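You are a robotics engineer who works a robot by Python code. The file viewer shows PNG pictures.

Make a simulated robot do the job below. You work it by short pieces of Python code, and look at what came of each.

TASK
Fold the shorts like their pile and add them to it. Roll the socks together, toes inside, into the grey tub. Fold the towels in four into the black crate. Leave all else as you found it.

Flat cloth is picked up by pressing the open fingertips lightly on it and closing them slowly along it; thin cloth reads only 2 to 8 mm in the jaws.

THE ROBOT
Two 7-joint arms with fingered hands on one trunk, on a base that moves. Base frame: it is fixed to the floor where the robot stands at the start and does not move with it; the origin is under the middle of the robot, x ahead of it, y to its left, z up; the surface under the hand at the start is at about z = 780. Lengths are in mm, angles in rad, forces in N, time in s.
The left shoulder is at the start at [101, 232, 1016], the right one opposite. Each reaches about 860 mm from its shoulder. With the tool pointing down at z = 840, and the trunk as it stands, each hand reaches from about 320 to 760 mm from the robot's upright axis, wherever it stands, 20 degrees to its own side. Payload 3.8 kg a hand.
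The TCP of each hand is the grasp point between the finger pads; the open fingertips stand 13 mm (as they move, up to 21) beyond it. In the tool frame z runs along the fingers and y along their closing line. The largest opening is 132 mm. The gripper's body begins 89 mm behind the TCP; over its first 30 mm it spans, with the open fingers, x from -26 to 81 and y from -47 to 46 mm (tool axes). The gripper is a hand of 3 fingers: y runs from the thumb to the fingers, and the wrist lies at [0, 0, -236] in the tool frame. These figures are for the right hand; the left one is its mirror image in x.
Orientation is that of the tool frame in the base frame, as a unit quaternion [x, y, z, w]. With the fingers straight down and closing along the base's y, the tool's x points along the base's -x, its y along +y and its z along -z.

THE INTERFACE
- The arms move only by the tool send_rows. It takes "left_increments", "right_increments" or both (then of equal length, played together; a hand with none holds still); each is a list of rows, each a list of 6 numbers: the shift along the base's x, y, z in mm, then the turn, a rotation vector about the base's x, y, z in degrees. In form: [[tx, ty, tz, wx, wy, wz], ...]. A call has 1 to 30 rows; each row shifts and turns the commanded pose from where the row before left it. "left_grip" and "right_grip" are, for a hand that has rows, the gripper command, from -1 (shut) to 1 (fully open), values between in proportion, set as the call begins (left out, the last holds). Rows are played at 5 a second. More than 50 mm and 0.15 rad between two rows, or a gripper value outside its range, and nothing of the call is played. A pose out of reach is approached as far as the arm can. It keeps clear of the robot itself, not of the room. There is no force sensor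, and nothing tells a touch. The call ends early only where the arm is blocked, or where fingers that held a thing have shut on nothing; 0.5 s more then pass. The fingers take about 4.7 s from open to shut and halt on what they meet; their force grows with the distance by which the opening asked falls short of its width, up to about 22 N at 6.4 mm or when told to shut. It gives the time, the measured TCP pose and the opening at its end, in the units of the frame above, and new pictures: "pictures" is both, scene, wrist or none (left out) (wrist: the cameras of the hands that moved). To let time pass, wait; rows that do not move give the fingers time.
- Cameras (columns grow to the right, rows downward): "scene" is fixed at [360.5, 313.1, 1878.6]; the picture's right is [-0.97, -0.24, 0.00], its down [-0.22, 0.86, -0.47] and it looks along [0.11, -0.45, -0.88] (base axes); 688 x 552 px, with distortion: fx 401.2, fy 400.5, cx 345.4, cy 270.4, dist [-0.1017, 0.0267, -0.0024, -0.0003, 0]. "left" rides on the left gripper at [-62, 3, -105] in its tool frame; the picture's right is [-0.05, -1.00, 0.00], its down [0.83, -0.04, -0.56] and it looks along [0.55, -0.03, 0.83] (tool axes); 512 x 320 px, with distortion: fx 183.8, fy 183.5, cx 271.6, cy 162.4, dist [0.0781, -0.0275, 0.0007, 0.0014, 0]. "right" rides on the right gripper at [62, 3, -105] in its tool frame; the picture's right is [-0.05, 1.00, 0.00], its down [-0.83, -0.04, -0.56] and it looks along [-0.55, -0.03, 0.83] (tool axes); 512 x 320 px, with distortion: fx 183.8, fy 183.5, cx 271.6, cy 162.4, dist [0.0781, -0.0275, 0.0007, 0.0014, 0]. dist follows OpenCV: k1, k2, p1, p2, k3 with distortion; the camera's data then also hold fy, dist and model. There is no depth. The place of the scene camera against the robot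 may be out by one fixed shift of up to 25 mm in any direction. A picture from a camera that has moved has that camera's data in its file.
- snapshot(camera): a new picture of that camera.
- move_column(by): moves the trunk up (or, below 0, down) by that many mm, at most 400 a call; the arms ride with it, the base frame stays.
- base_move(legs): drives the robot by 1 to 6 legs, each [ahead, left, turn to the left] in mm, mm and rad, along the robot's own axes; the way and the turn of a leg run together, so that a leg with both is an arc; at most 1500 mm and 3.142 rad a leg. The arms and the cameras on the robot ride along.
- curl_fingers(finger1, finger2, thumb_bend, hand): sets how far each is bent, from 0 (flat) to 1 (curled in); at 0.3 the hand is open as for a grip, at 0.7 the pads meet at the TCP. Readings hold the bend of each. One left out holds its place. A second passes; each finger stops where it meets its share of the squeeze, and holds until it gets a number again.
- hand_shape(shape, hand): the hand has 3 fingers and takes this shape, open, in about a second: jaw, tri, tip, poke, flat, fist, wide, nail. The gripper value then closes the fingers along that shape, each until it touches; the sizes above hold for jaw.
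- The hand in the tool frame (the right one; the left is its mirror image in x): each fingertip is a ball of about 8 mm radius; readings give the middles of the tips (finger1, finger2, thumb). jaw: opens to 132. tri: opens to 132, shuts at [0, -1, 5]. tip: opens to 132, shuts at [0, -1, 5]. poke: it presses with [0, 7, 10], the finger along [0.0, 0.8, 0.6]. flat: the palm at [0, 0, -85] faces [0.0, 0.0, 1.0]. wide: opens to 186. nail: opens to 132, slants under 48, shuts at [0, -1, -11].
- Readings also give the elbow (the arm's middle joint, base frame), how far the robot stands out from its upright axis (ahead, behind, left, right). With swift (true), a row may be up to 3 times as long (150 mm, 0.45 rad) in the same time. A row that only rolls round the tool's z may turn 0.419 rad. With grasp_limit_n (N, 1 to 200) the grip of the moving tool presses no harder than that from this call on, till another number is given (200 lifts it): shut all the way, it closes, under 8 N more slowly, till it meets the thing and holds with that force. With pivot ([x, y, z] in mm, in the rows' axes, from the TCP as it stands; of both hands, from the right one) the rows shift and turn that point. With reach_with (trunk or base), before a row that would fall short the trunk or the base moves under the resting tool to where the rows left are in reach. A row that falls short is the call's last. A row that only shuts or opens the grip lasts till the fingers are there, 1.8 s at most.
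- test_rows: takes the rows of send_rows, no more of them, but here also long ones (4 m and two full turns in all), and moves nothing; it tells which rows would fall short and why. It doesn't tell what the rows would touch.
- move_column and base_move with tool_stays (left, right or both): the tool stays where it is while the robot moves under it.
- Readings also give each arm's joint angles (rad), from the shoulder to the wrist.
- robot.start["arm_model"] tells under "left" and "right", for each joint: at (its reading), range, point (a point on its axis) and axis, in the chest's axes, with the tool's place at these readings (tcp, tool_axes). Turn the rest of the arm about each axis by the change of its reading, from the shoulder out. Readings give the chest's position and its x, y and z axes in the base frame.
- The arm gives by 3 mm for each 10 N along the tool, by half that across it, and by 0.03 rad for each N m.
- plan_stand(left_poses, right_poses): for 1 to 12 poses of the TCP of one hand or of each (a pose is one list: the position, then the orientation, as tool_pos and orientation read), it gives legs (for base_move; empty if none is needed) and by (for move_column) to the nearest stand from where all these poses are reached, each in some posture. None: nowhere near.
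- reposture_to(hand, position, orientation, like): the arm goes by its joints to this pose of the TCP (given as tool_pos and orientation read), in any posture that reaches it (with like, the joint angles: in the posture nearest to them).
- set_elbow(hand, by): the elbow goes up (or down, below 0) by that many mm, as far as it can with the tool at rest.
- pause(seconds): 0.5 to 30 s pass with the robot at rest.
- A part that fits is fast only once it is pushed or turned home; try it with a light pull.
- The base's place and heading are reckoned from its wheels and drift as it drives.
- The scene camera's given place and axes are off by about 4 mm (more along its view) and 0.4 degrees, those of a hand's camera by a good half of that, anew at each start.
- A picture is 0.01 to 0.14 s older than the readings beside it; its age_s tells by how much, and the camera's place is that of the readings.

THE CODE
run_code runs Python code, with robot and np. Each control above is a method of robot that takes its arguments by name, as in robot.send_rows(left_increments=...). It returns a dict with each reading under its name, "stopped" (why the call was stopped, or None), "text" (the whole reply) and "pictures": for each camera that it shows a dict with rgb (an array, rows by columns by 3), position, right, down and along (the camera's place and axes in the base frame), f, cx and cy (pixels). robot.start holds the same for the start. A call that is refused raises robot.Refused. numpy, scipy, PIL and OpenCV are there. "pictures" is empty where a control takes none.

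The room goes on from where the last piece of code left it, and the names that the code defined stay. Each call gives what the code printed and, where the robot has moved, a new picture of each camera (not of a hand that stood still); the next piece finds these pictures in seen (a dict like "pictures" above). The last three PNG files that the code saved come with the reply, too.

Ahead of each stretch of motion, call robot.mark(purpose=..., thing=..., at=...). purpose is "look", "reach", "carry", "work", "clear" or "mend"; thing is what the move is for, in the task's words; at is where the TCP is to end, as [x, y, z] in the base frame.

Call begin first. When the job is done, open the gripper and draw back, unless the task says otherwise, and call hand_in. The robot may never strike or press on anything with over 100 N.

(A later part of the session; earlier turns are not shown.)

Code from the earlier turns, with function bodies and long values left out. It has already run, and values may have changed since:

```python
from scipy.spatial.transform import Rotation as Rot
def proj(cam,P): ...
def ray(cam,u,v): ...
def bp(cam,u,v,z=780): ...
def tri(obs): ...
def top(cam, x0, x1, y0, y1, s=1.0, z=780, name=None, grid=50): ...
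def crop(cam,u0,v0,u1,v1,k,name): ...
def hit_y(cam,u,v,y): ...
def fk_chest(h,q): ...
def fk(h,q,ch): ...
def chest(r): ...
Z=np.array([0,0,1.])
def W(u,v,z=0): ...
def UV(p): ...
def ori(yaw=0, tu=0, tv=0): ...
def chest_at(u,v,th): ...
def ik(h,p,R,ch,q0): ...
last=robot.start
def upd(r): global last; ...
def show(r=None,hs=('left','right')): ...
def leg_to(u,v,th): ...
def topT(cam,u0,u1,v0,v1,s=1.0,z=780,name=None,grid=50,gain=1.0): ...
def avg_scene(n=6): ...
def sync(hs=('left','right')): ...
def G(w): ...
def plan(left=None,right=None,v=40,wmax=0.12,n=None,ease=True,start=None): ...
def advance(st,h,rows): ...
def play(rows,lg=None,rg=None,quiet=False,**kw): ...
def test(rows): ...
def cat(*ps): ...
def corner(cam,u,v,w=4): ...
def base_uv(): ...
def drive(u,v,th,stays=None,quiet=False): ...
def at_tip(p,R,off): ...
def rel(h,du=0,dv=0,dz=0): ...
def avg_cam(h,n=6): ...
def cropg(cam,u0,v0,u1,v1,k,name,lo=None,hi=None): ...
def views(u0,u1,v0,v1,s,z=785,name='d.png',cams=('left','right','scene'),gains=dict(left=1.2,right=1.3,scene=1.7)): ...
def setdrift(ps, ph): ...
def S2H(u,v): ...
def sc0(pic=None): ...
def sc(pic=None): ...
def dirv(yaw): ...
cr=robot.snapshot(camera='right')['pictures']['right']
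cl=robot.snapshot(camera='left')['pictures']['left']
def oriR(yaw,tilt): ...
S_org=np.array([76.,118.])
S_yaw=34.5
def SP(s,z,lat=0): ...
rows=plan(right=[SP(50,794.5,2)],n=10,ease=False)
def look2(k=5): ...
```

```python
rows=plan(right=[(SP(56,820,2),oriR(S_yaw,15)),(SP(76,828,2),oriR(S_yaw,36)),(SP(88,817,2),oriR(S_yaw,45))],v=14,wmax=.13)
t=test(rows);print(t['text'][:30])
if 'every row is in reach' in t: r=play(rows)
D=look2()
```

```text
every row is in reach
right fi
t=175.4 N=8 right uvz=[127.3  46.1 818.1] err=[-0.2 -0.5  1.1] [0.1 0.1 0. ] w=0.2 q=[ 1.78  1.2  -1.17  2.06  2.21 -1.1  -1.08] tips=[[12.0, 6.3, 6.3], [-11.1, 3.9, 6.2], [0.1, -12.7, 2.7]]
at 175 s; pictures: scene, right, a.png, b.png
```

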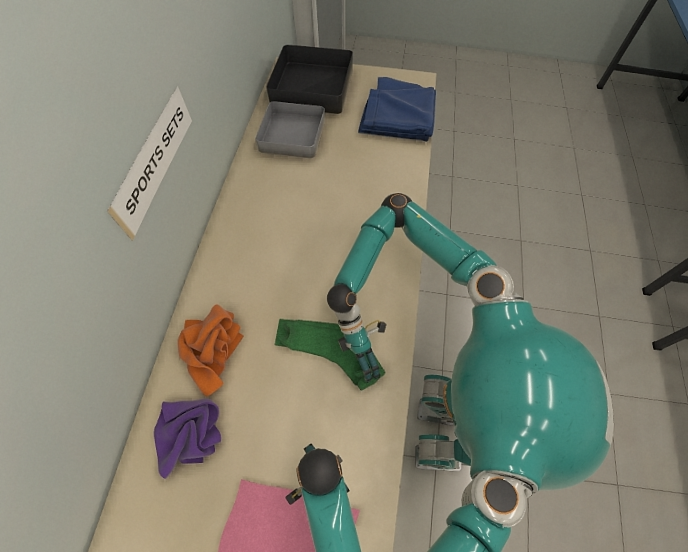

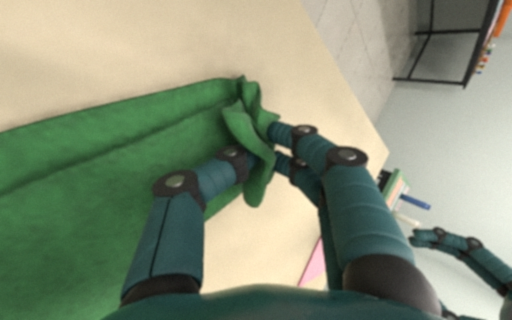

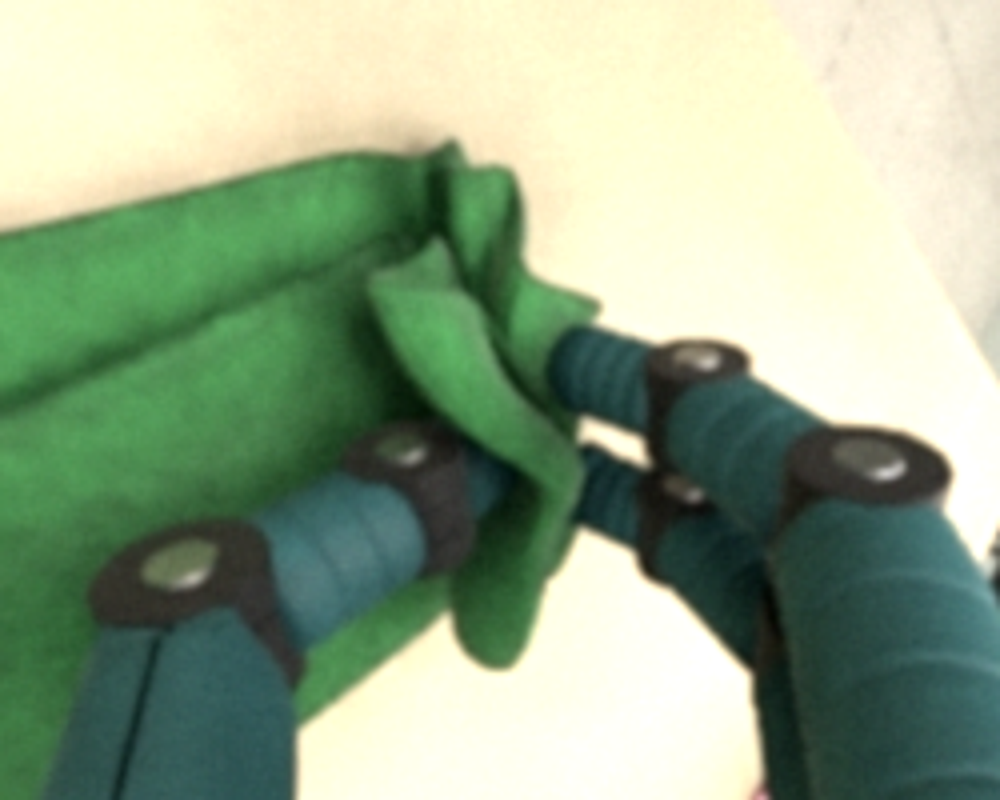

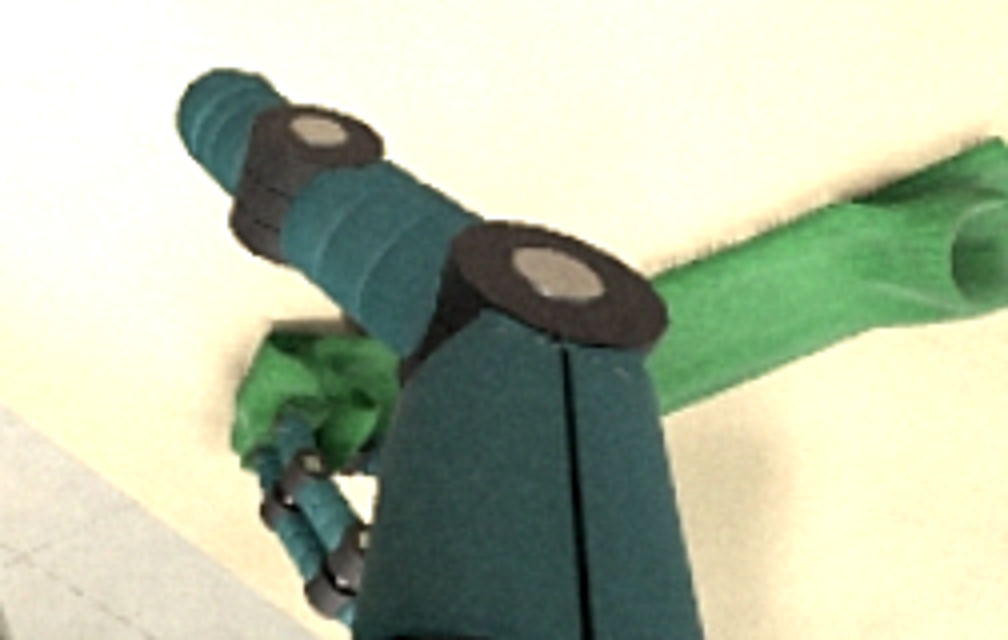

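```python
r=play(plan(right=[(SP(100,821,2),oriR(S_yaw,40)),(SP(118,812,2),oriR(S_yaw,28))],n=4),rg=24)
r=play(plan(right=[(SP(120,835,2),oriR(S_yaw,18)),(SP(100,852,2),oriR(S_yaw,-2))],v=18),rg=40)
D=look2()
```

```text
t=176.6 N=4 right uvz=[143.1  22.  812.4] err=[-1.4  0.2  0.4] [-0.   0.  -0.2] w=23.5 q=[ 1.94  1.2  -1.23  2.11  2.   -1.22 -0.88] tips=[[11.5, 19.9, 5.0], [-11.9, 20.1, 6.4], [0.0, -20.9, 4.6]]
t=178.4 N=6 right uvz=[133.1  36.6 852.3] err=[-1.1 -0.1  0.3] [-0.2  0.1 -0.1] w=38.9 q=[ 2.31  0.92 -1.35  2.17  1.84 -1.53 -0.42] tips=[[12.5, 27.3, 4.6], [-11.5, 27.5, 6.0], [0.2, -29.2, 4.2]]
at 178 s; pictures: scene, right, a.png, b.png
```

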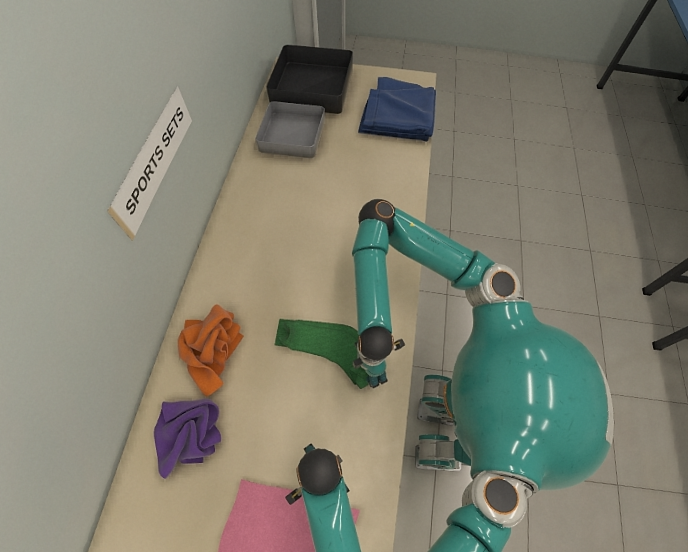

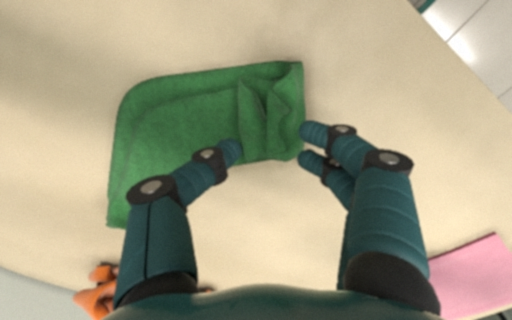

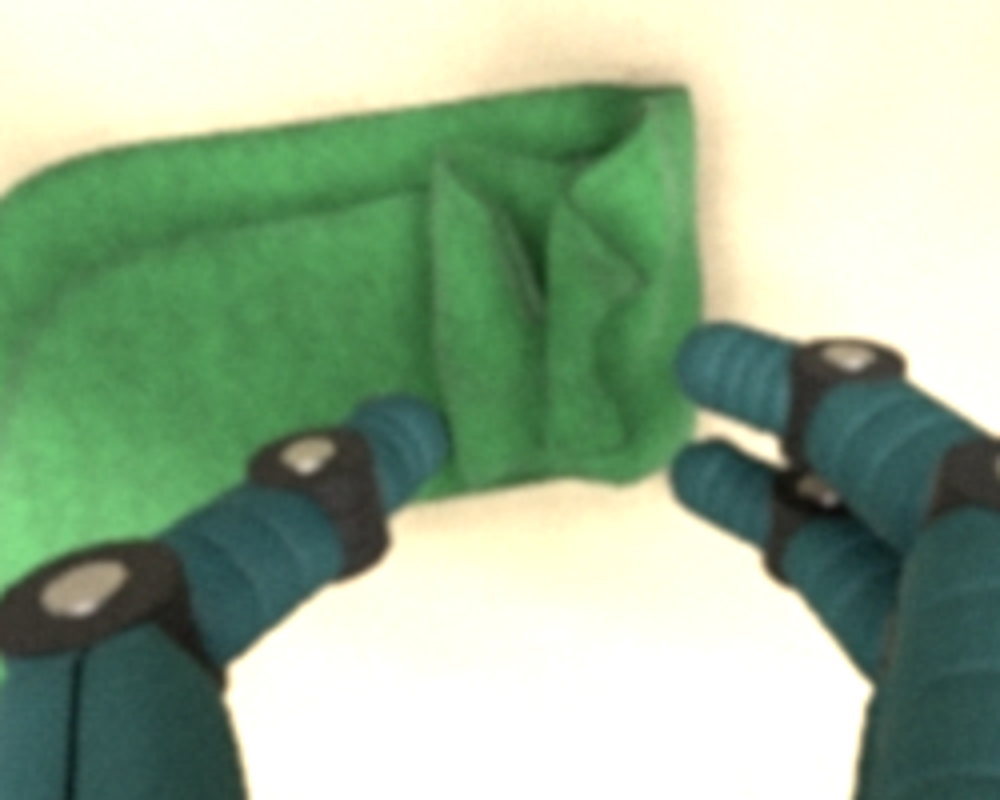

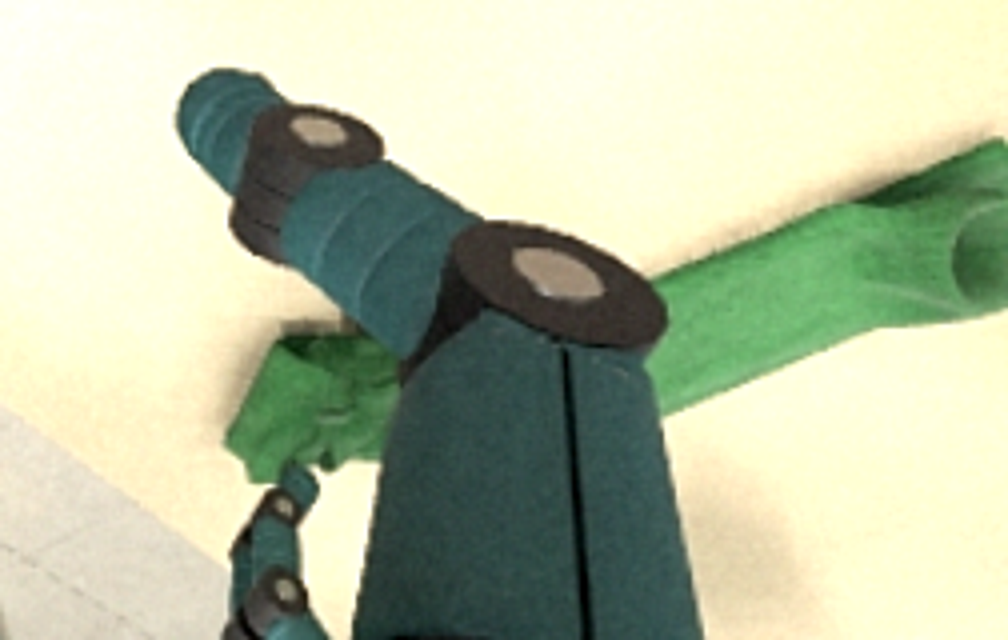

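```python
def SL(p):
    q=UV(p);d=-dirv(S_yaw);n=np.array([-d[1],d[0]]);w=q[:2]-S_org;return np.array([w@d,w@n,q[2]]).round(1)
for nm,p,z in [('rearR',(302,62),790),('rearL',(303,148),792),('frontR',(238,79),798),('frontL',(246,161),798)]:
    print(nm,SL(bp(D['right'],*p,z=z)))
print(SL(tri([(D['right'],302,62),(D['left'],260+226/4,120+438/4)])[0]),SL(tri([(D['right'],238.5,79),(D['left'],260+328/4,120+470/4)])[0]))
S20=views(0,450,-150,250,1.6,z=790,cams=('right','scene'))
```

```text
rearR [ 75.7 -43.8 790. ]
rearL [ 71.4  32.1 792. ]
frontR [126.3 -35.4 798. ]
frontL [130.3  42.3 798. ]
[ 75.4 -41.9 777.2] [126.5 -34.8 791.5]
at 178 s; pictures: d.png
```

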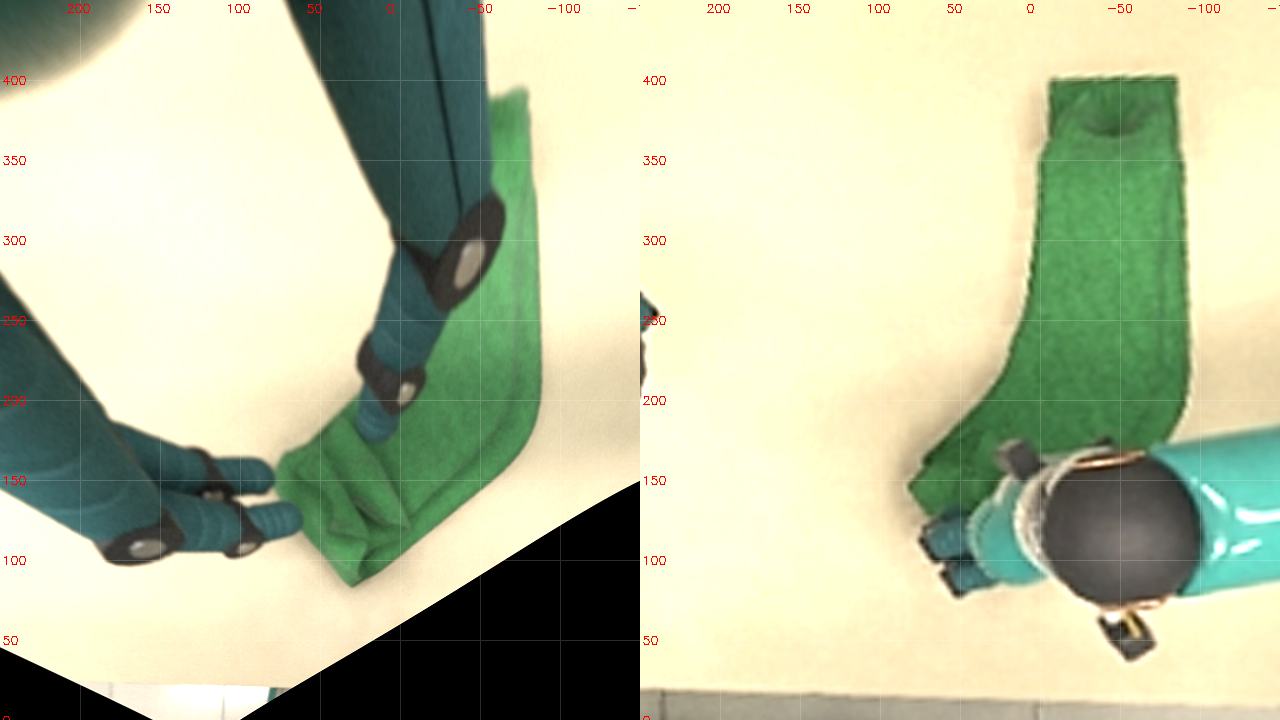

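```python
def two_tips(sF,zF,sT,zT,lat=0):
    # poses from the wanted ball centres of fingers (rear) and thumb (front)
    L=np.hypot(sT-sF,zT-zF);tilt=-np.degrees(np.arctan2(zT-zF,sT-sF));R=oriR(S_yaw,tilt)
    mid=SP((sF+sT)/2,(zF+zT)/2,lat)
    return (mid-R.apply([0,-.5,4.6]),R),L-17.5
p,w=two_tips(61,789.5,103,799);print(SL(p[0]),w)
r=play(plan(right=[(p[0]+22*Z,p[1]),p],v=18),rg=w)
D=look2()
```

```text
[ 80.5   0.  798.6] 25.561003239590228
t=179.8 N=5 right uvz=[120.4  51.8 799.1] err=[-1.1  0.1  0.5] [-0.2  0.2 -0.1] w=25.7 q=[ 2.32  0.7  -1.49  2.17  1.68 -1.58 -0.22] tips=[[12.0, 21.3, 5.1], [-11.9, 19.9, 4.4], [-0.1, -21.7, 4.7]]
at 180 s; pictures: scene, right, a.png, b.png
```

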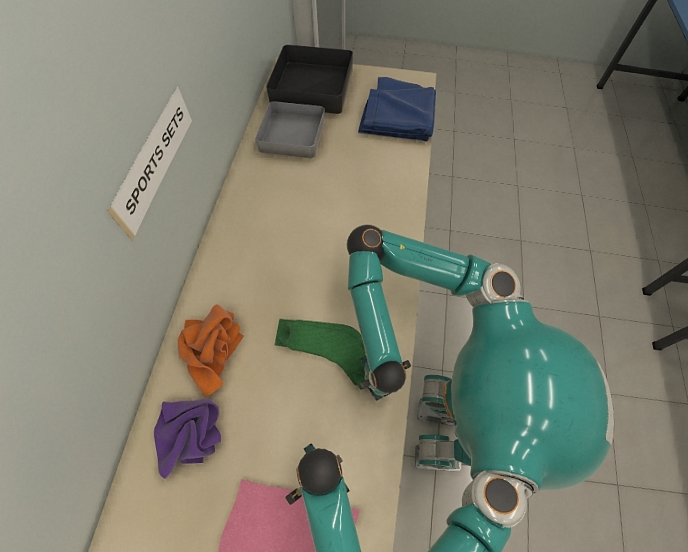

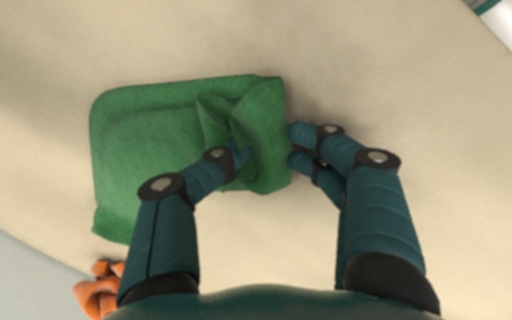

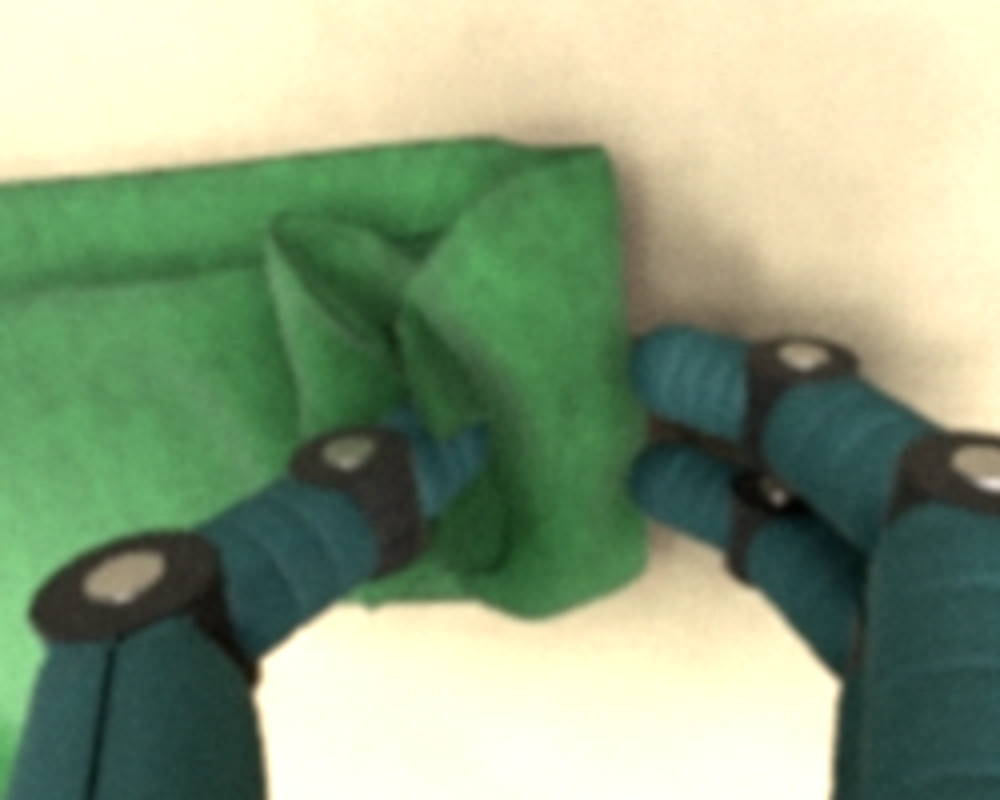

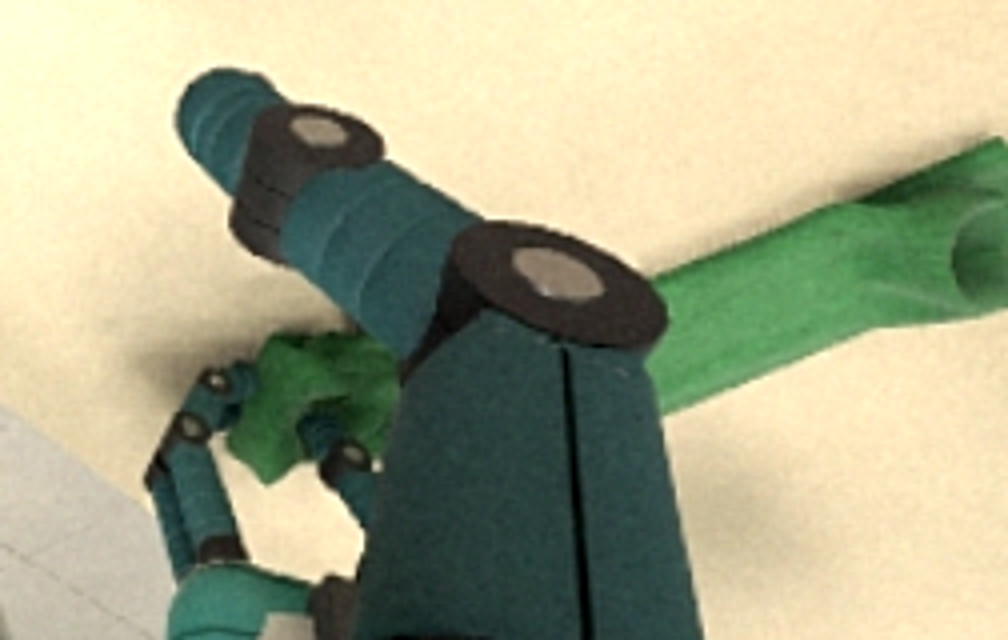

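```python
rows=plan(right=[rel('right',*(-dirv(S_yaw)*10),-2)],n=5,ease=False)
r=play(cat(rows,{'right':np.zeros((1,6))}),rg=0)
D=look2()
```

```text
t=181.5 N=6 right uvz=[125.5  44.7 798.3] err=[-1.8  1.2  1.7] [-0.1  0.1 -0. ] w=0.0 q=[ 2.32  0.73 -1.51  2.18  1.67 -1.56 -0.24] tips=[[11.3, 7.5, 7.0], [-12.1, 4.9, 7.3], [-0.4, -13.8, 4.7]]
at 182 s; pictures: scene, right, a.png, b.png
```

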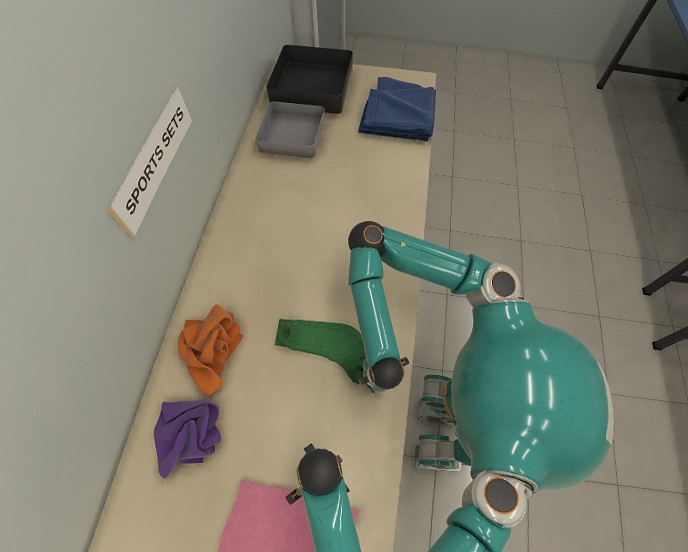

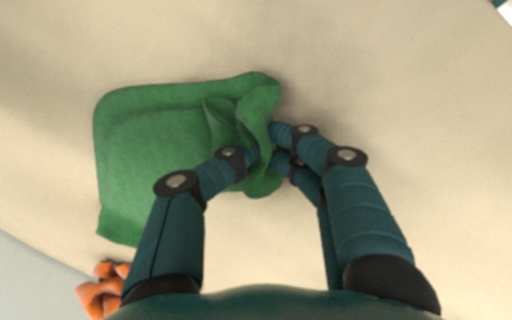

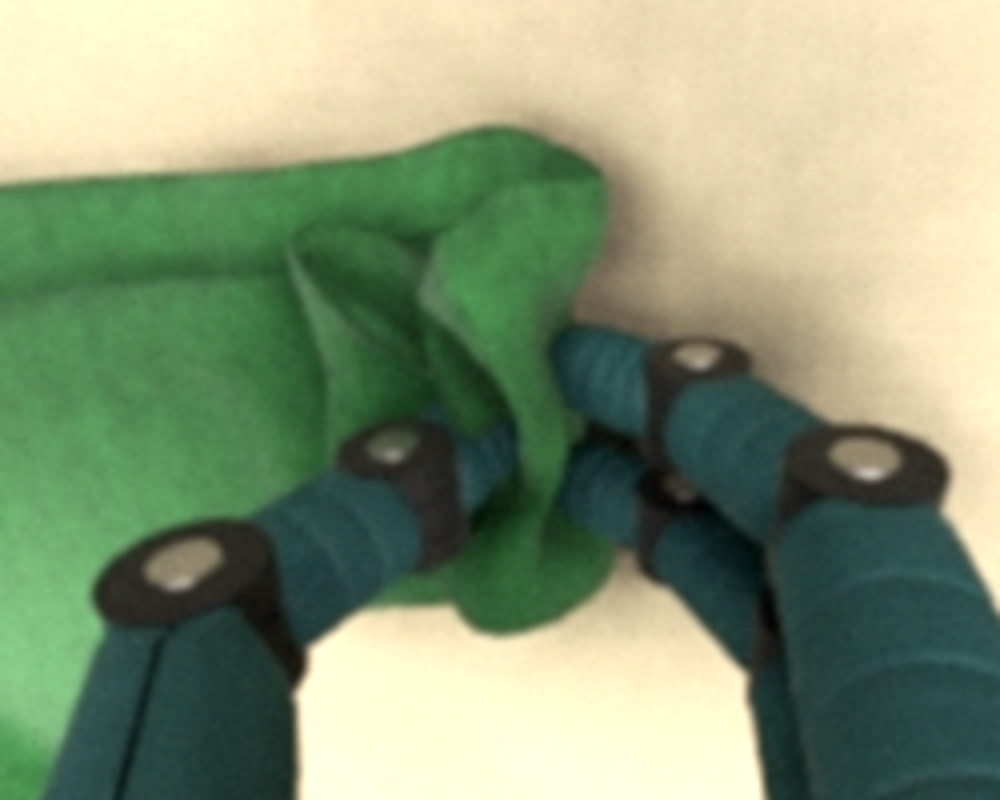

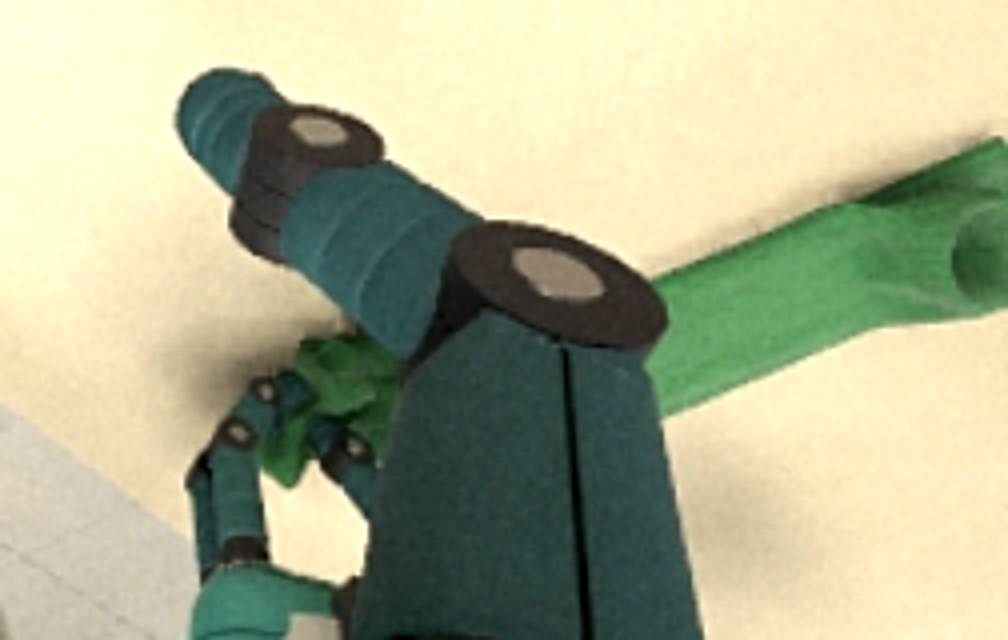

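```python
y2=S_yaw+6
rows=plan(right=[(SP(96,822,1),oriR(S_yaw,6)),(SP(118,838,2),oriR(S_yaw+3,28)),(SP(138,826,4),oriR(y2,45))],v=14,wmax=.14)
t=test(rows);print(t['text'][:30])
if 'every row is in reach' in t:
    r=play(rows)
    cropg(robot.snapshot(camera='right')['pictures']['right'],130,40,380,240,3,'c.png',10,200)
    r=play(plan(right=[(SP(149,828,5),oriR(y2,40)),(SP(166,818,7),oriR(y2,28))],n=4),rg=24)
    r=play(plan(right=[(SP(168,842,7),oriR(y2,18)),(SP(140,860,4),oriR(y2+4,-8))],v=18),rg=34)
    D=look2()
```

```text
every row is in reach
right fi
t=184.2 N=9 right uvz=[156.7   6.1 826.2] err=[-0.7 -0.5  0.2] [0.1 0.1 0.2] w=0.0 q=[ 1.79  1.22 -1.15  1.9   2.31 -1.29 -1.31] tips=[[12.2, 7.0, 5.3], [-12.1, 4.9, 7.3], [0.1, -10.9, 4.3]]
t=185.5 N=4 right uvz=[174.8 -14.7 818.7] err=[-1.   0.2  0.7] [-0.  -0.   0.2] w=26.2 q=[ 1.92  1.23 -1.2   1.97  2.08 -1.35 -1.15] tips=[[12.3, 21.6, 5.1], [-11.8, 19.3, 5.1], [0.2, -22.7, 4.8]]
t=187.3 N=7 right uvz=[157.5   5.1 860.2] err=[-1.   0.2  0.2] [-0.2 -0.1 -0.2] w=35.2 q=[ 2.31  0.97 -1.33  2.18  1.78 -1.64 -0.63] tips=[[12.2, 24.1, 5.1], [-12.6, 25.4, 4.9], [0.7, -26.1, 3.7]]
at 187 s; pictures: scene, right, c.png, a.png, b.png
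```

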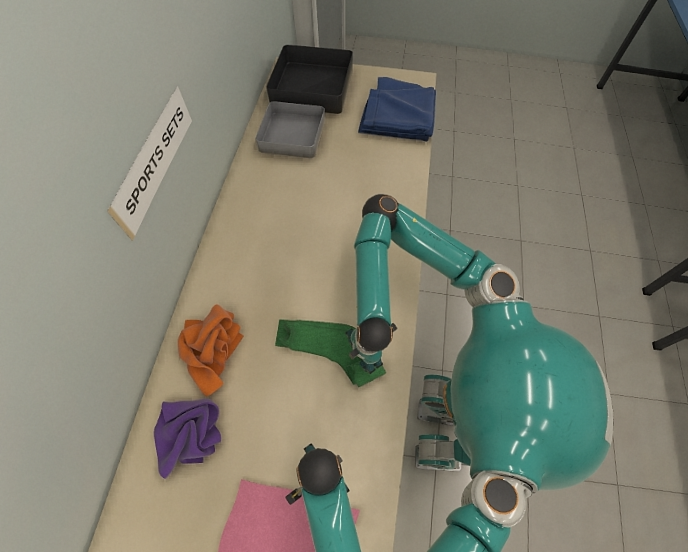

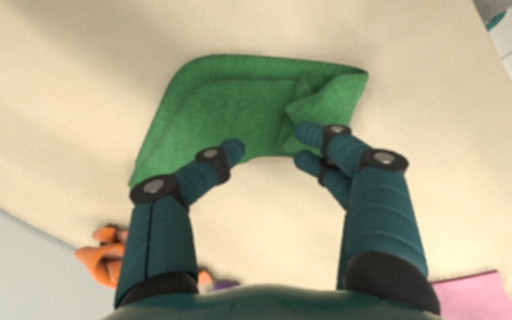

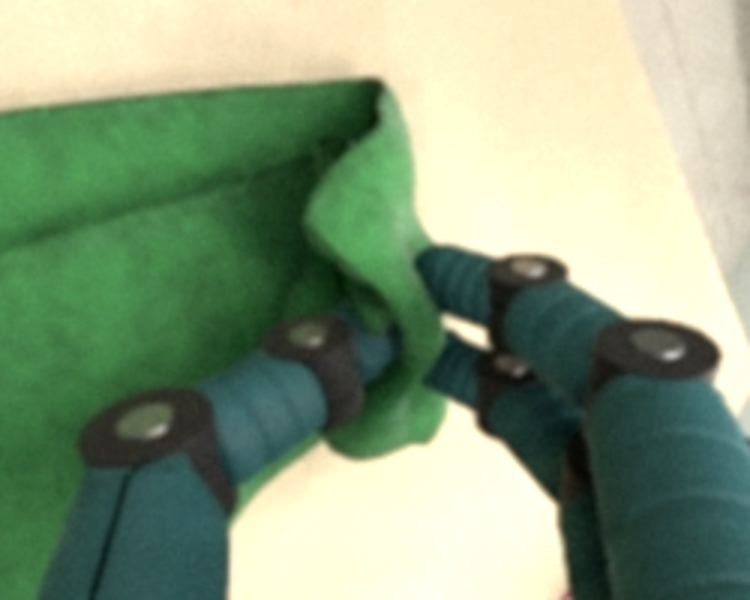

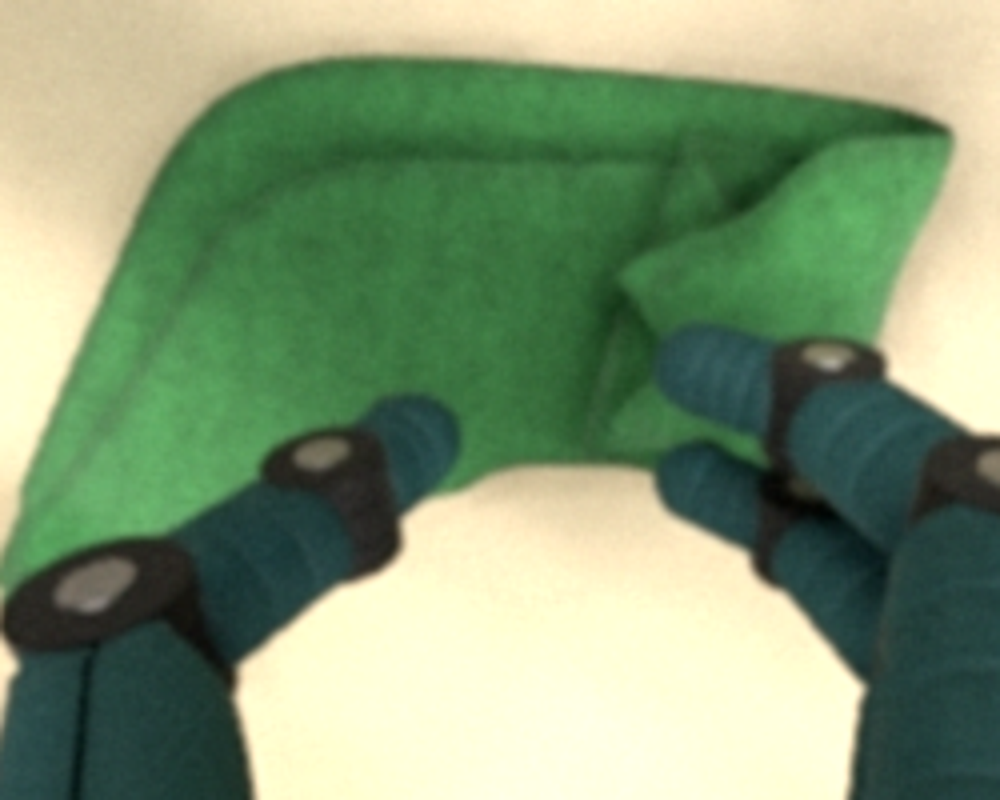

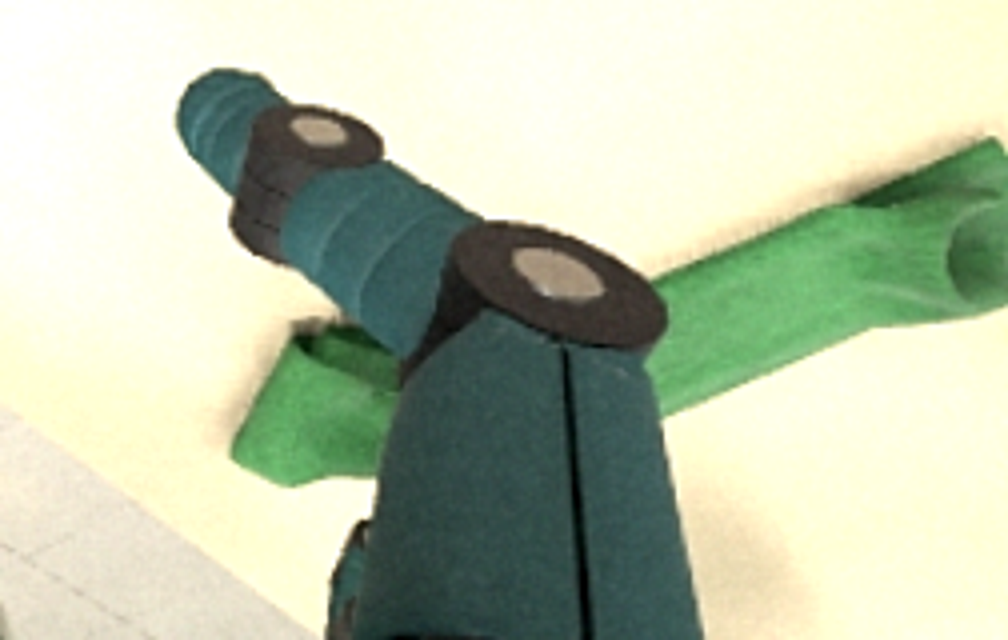

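```python
for nm,p,z in [('rearR',(367.5,73),788),('rearM',(350,124),790),('spikeR',(285,108),798),('spikeL',(281,150),798),('topfront',(283,122),794),('topfrontR',(301,74),792)]:
    print(nm,SL(bp(D['right'],*p,z=z)))
S21=views(50,250,-100,120,3,z=792,cams=('right','scene'))
```

```text
rearR [ 77.2 -41.3 788. ]
rearM [ 75.5   1.  790. ]
spikeR [137.4  -7.  798. ]
spikeL [134.5  36.8 798. ]
topfront [137.3   8.  794. ]
topfrontR [129.1 -34.7 792. ]
at 187 s; pictures: d.png
```

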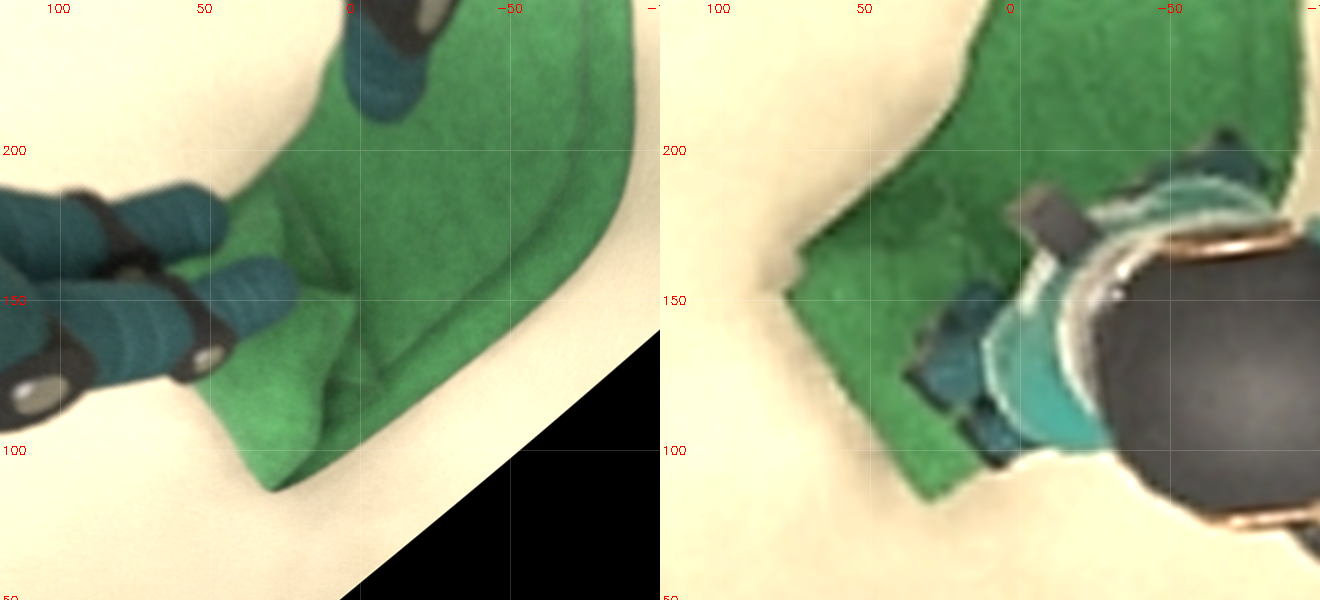

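```python
p,w=two_tips(80,791,118,793.5,lat=3);print(SL(p[0]),w)
r=play(plan(right=[(p[0]+28*Z,p[1]),p],v=20),rg=w)
D=look2()
```

```text
[ 98.2   3.  796.8] 20.582148048659228
t=188.9 N=6 right uvz=[132.9  39.9 800.9] err=[-1.2  1.2  4.1] [-0.2 -0.2  0.1] w=20.0 q=[ 2.22  0.85 -1.41  2.19  1.68 -1.51 -0.36] tips=[[11.8, 17.1, 4.2], [-12.1, 17.6, 5.1], [0.6, -18.0, 3.9]]
at 189 s; pictures: scene, right, a.png, b.png
```

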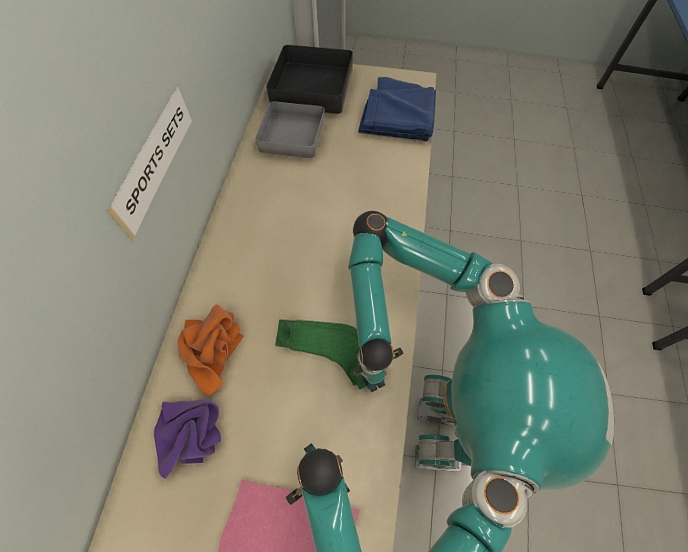

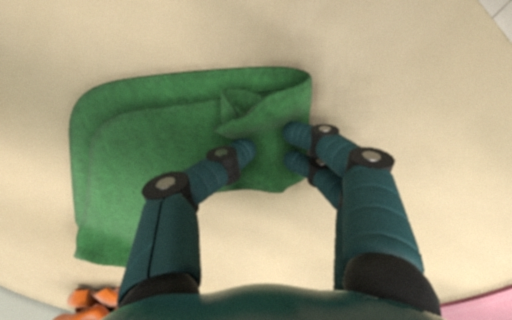

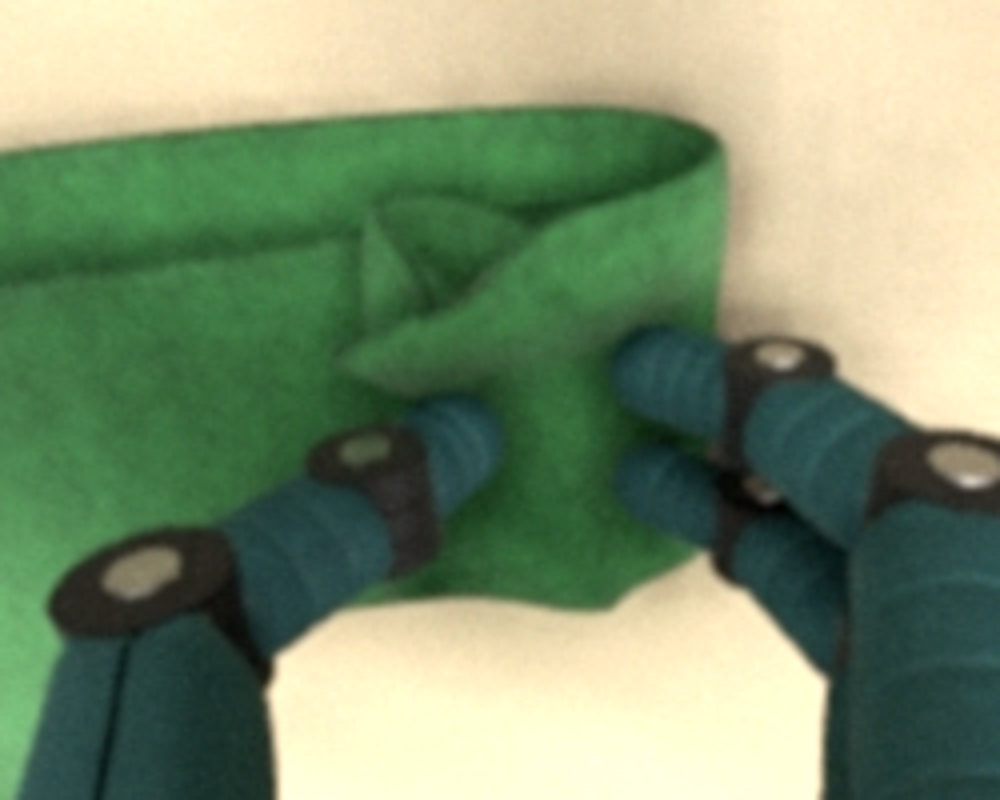

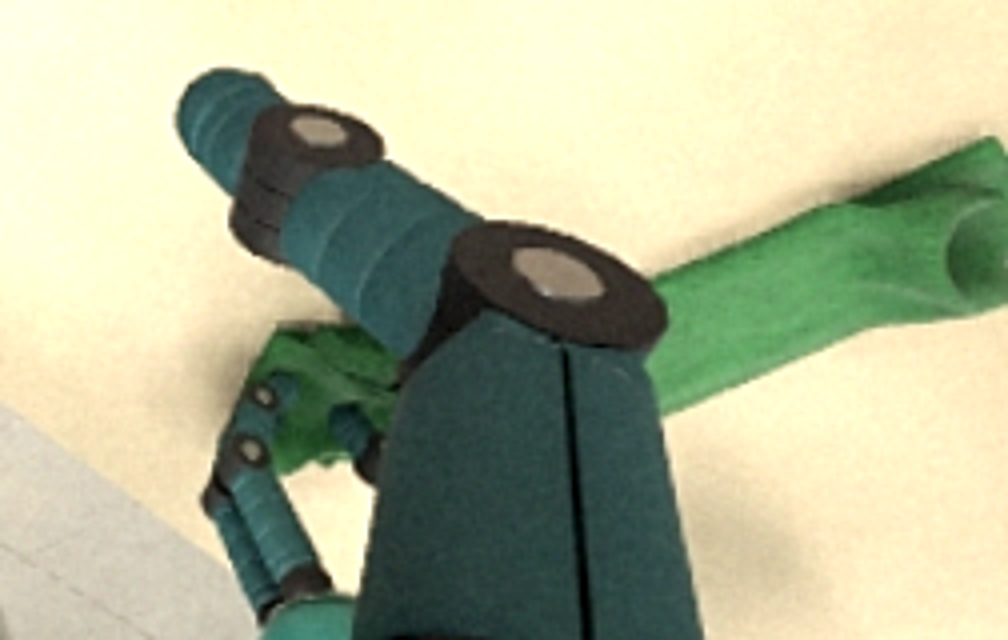

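```python
rows=plan(right=[rel('right',*(-dirv(S_yaw)*8),1.0)],n=5,ease=False)
r=play(cat(rows,{'right':np.zeros((1,6))}),rg=0,grasp_limit_n=16)
cropg(robot.snapshot(camera='right')['pictures']['right'],130,40,380,240,3,'c.png',10,200)
r=play(plan(right=[(SP(110,822,3),oriR(S_yaw,4)),(SP(130,840,3),oriR(S_yaw,20))],v=14,wmax=.14))
D=look2()
```

```text
t=190.6 N=6 right uvz=[137.7  33.8 801. ] err=[-0.9  1.7  3.2] [-0.2 -0.2  0.1] w=1.8 q=[ 2.21  0.87 -1.41  2.19  1.68 -1.51 -0.38] tips=[[12.1, 3.4, 5.4], [-11.5, 2.0, 5.2], [-0.4, -14.0, 3.3]]
t=192.3 N=6 right uvz=[151.3  12.9 840.5] err=[-0.8  0.4  0.5] [-0.1  0.1  0.1] w=0.0 q=[ 2.03  1.17 -1.21  2.11  1.97 -1.36 -0.79] tips=[[11.9, 0.7, 3.8], [-12.2, 1.5, 5.0], [-0.3, -11.1, 3.6]]
at 192 s; pictures: scene, right, c.png, a.png, b.png
```

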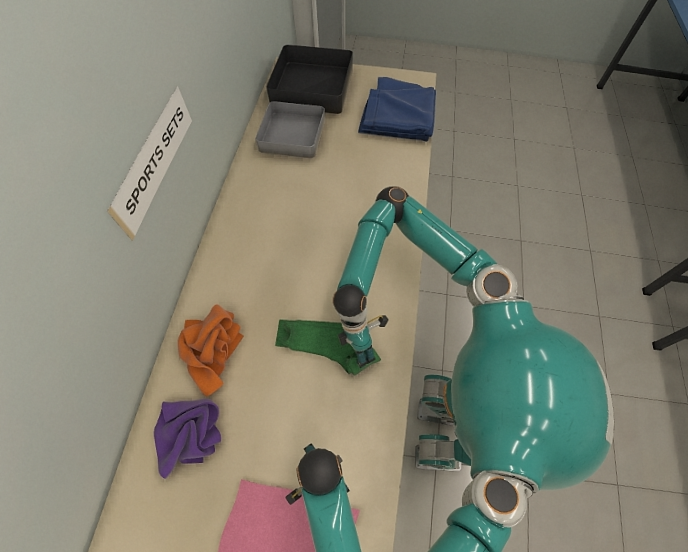

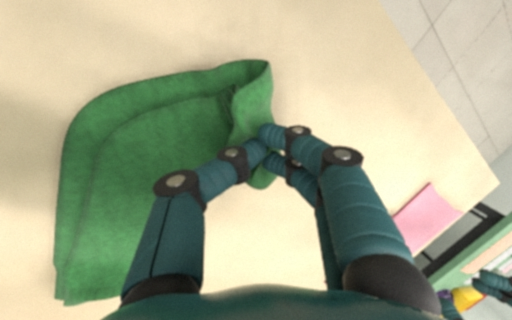

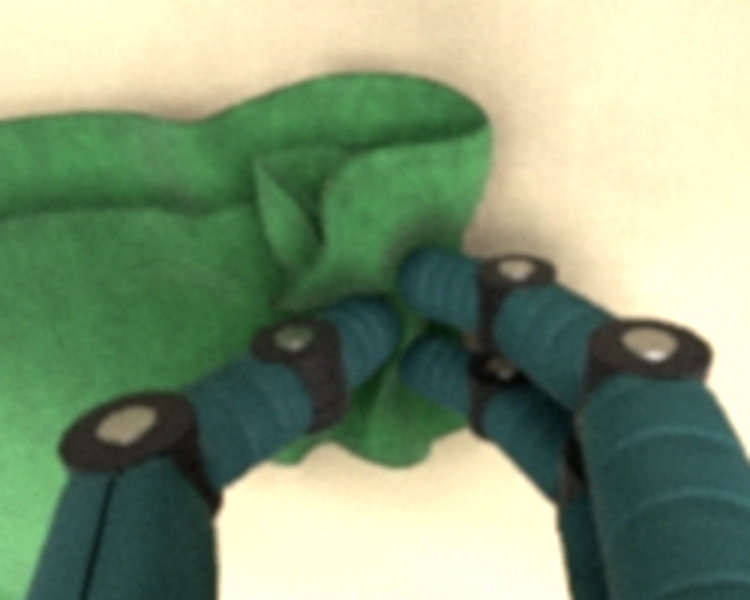

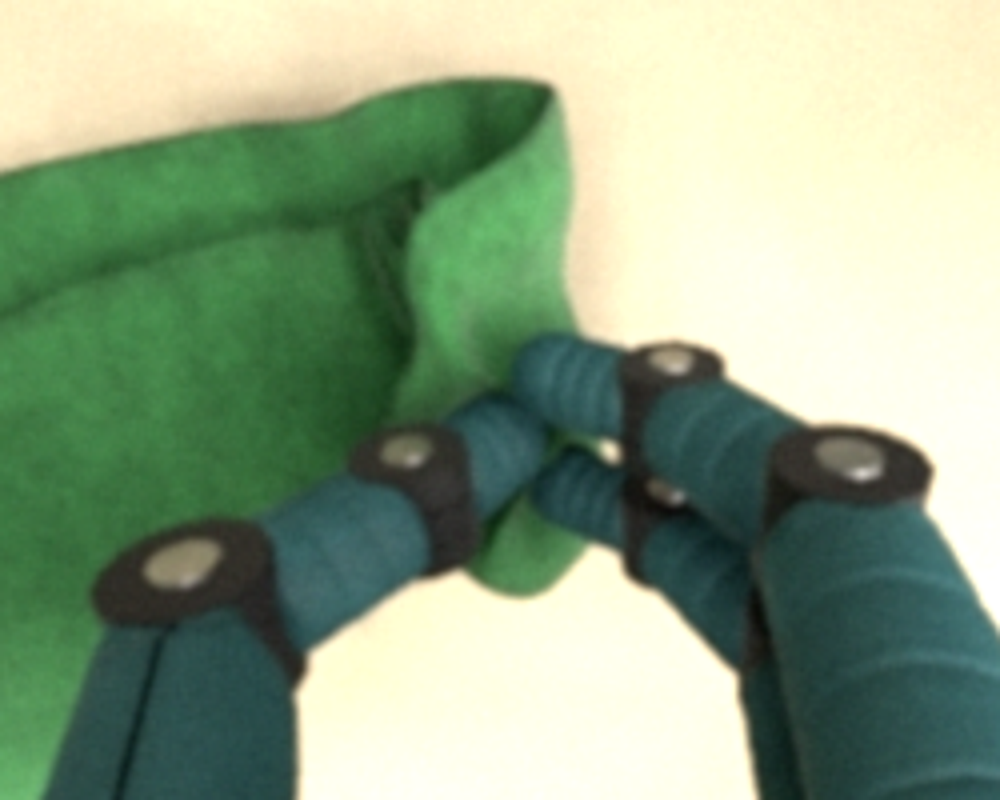

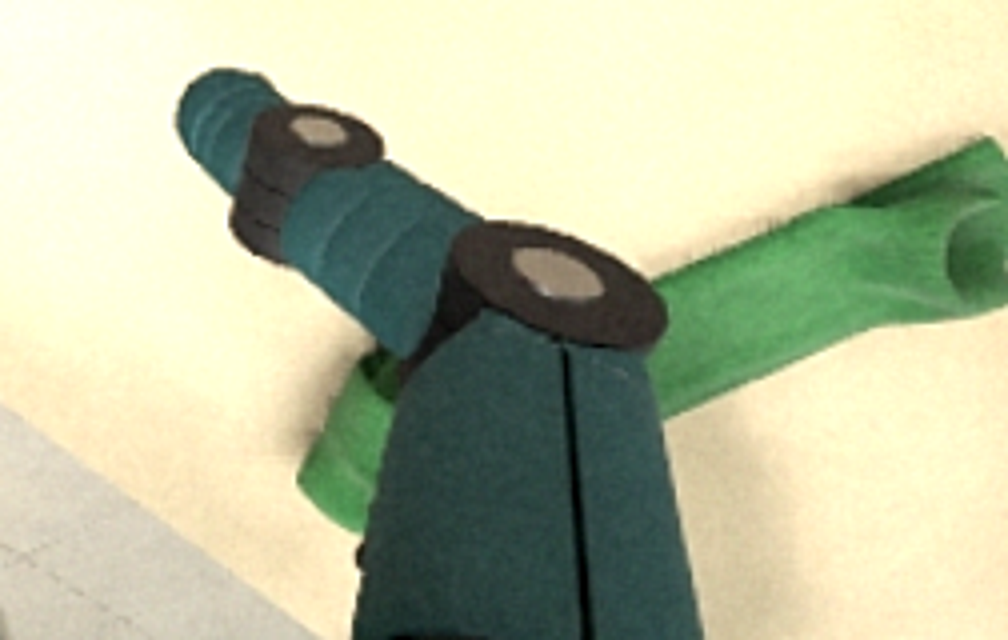

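```python
import inspect
D=look2()
s=avg_scene()
topT(s,0,500,-250,250,1.8,z=790,name='c.png',gain=1.7)
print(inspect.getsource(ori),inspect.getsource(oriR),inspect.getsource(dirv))
print(last['right_fingertips'],SL(last['right_tool_pos']))
```

```text
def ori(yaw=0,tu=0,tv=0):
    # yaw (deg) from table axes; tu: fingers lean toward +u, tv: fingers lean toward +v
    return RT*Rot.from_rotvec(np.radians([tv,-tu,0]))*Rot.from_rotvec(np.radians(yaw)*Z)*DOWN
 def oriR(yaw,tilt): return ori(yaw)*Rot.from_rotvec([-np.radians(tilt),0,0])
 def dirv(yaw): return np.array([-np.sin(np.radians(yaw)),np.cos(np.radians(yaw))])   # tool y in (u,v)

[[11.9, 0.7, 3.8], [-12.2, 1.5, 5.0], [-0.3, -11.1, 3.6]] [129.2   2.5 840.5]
at 192 s; pictures: a.png, b.png, c.png
```

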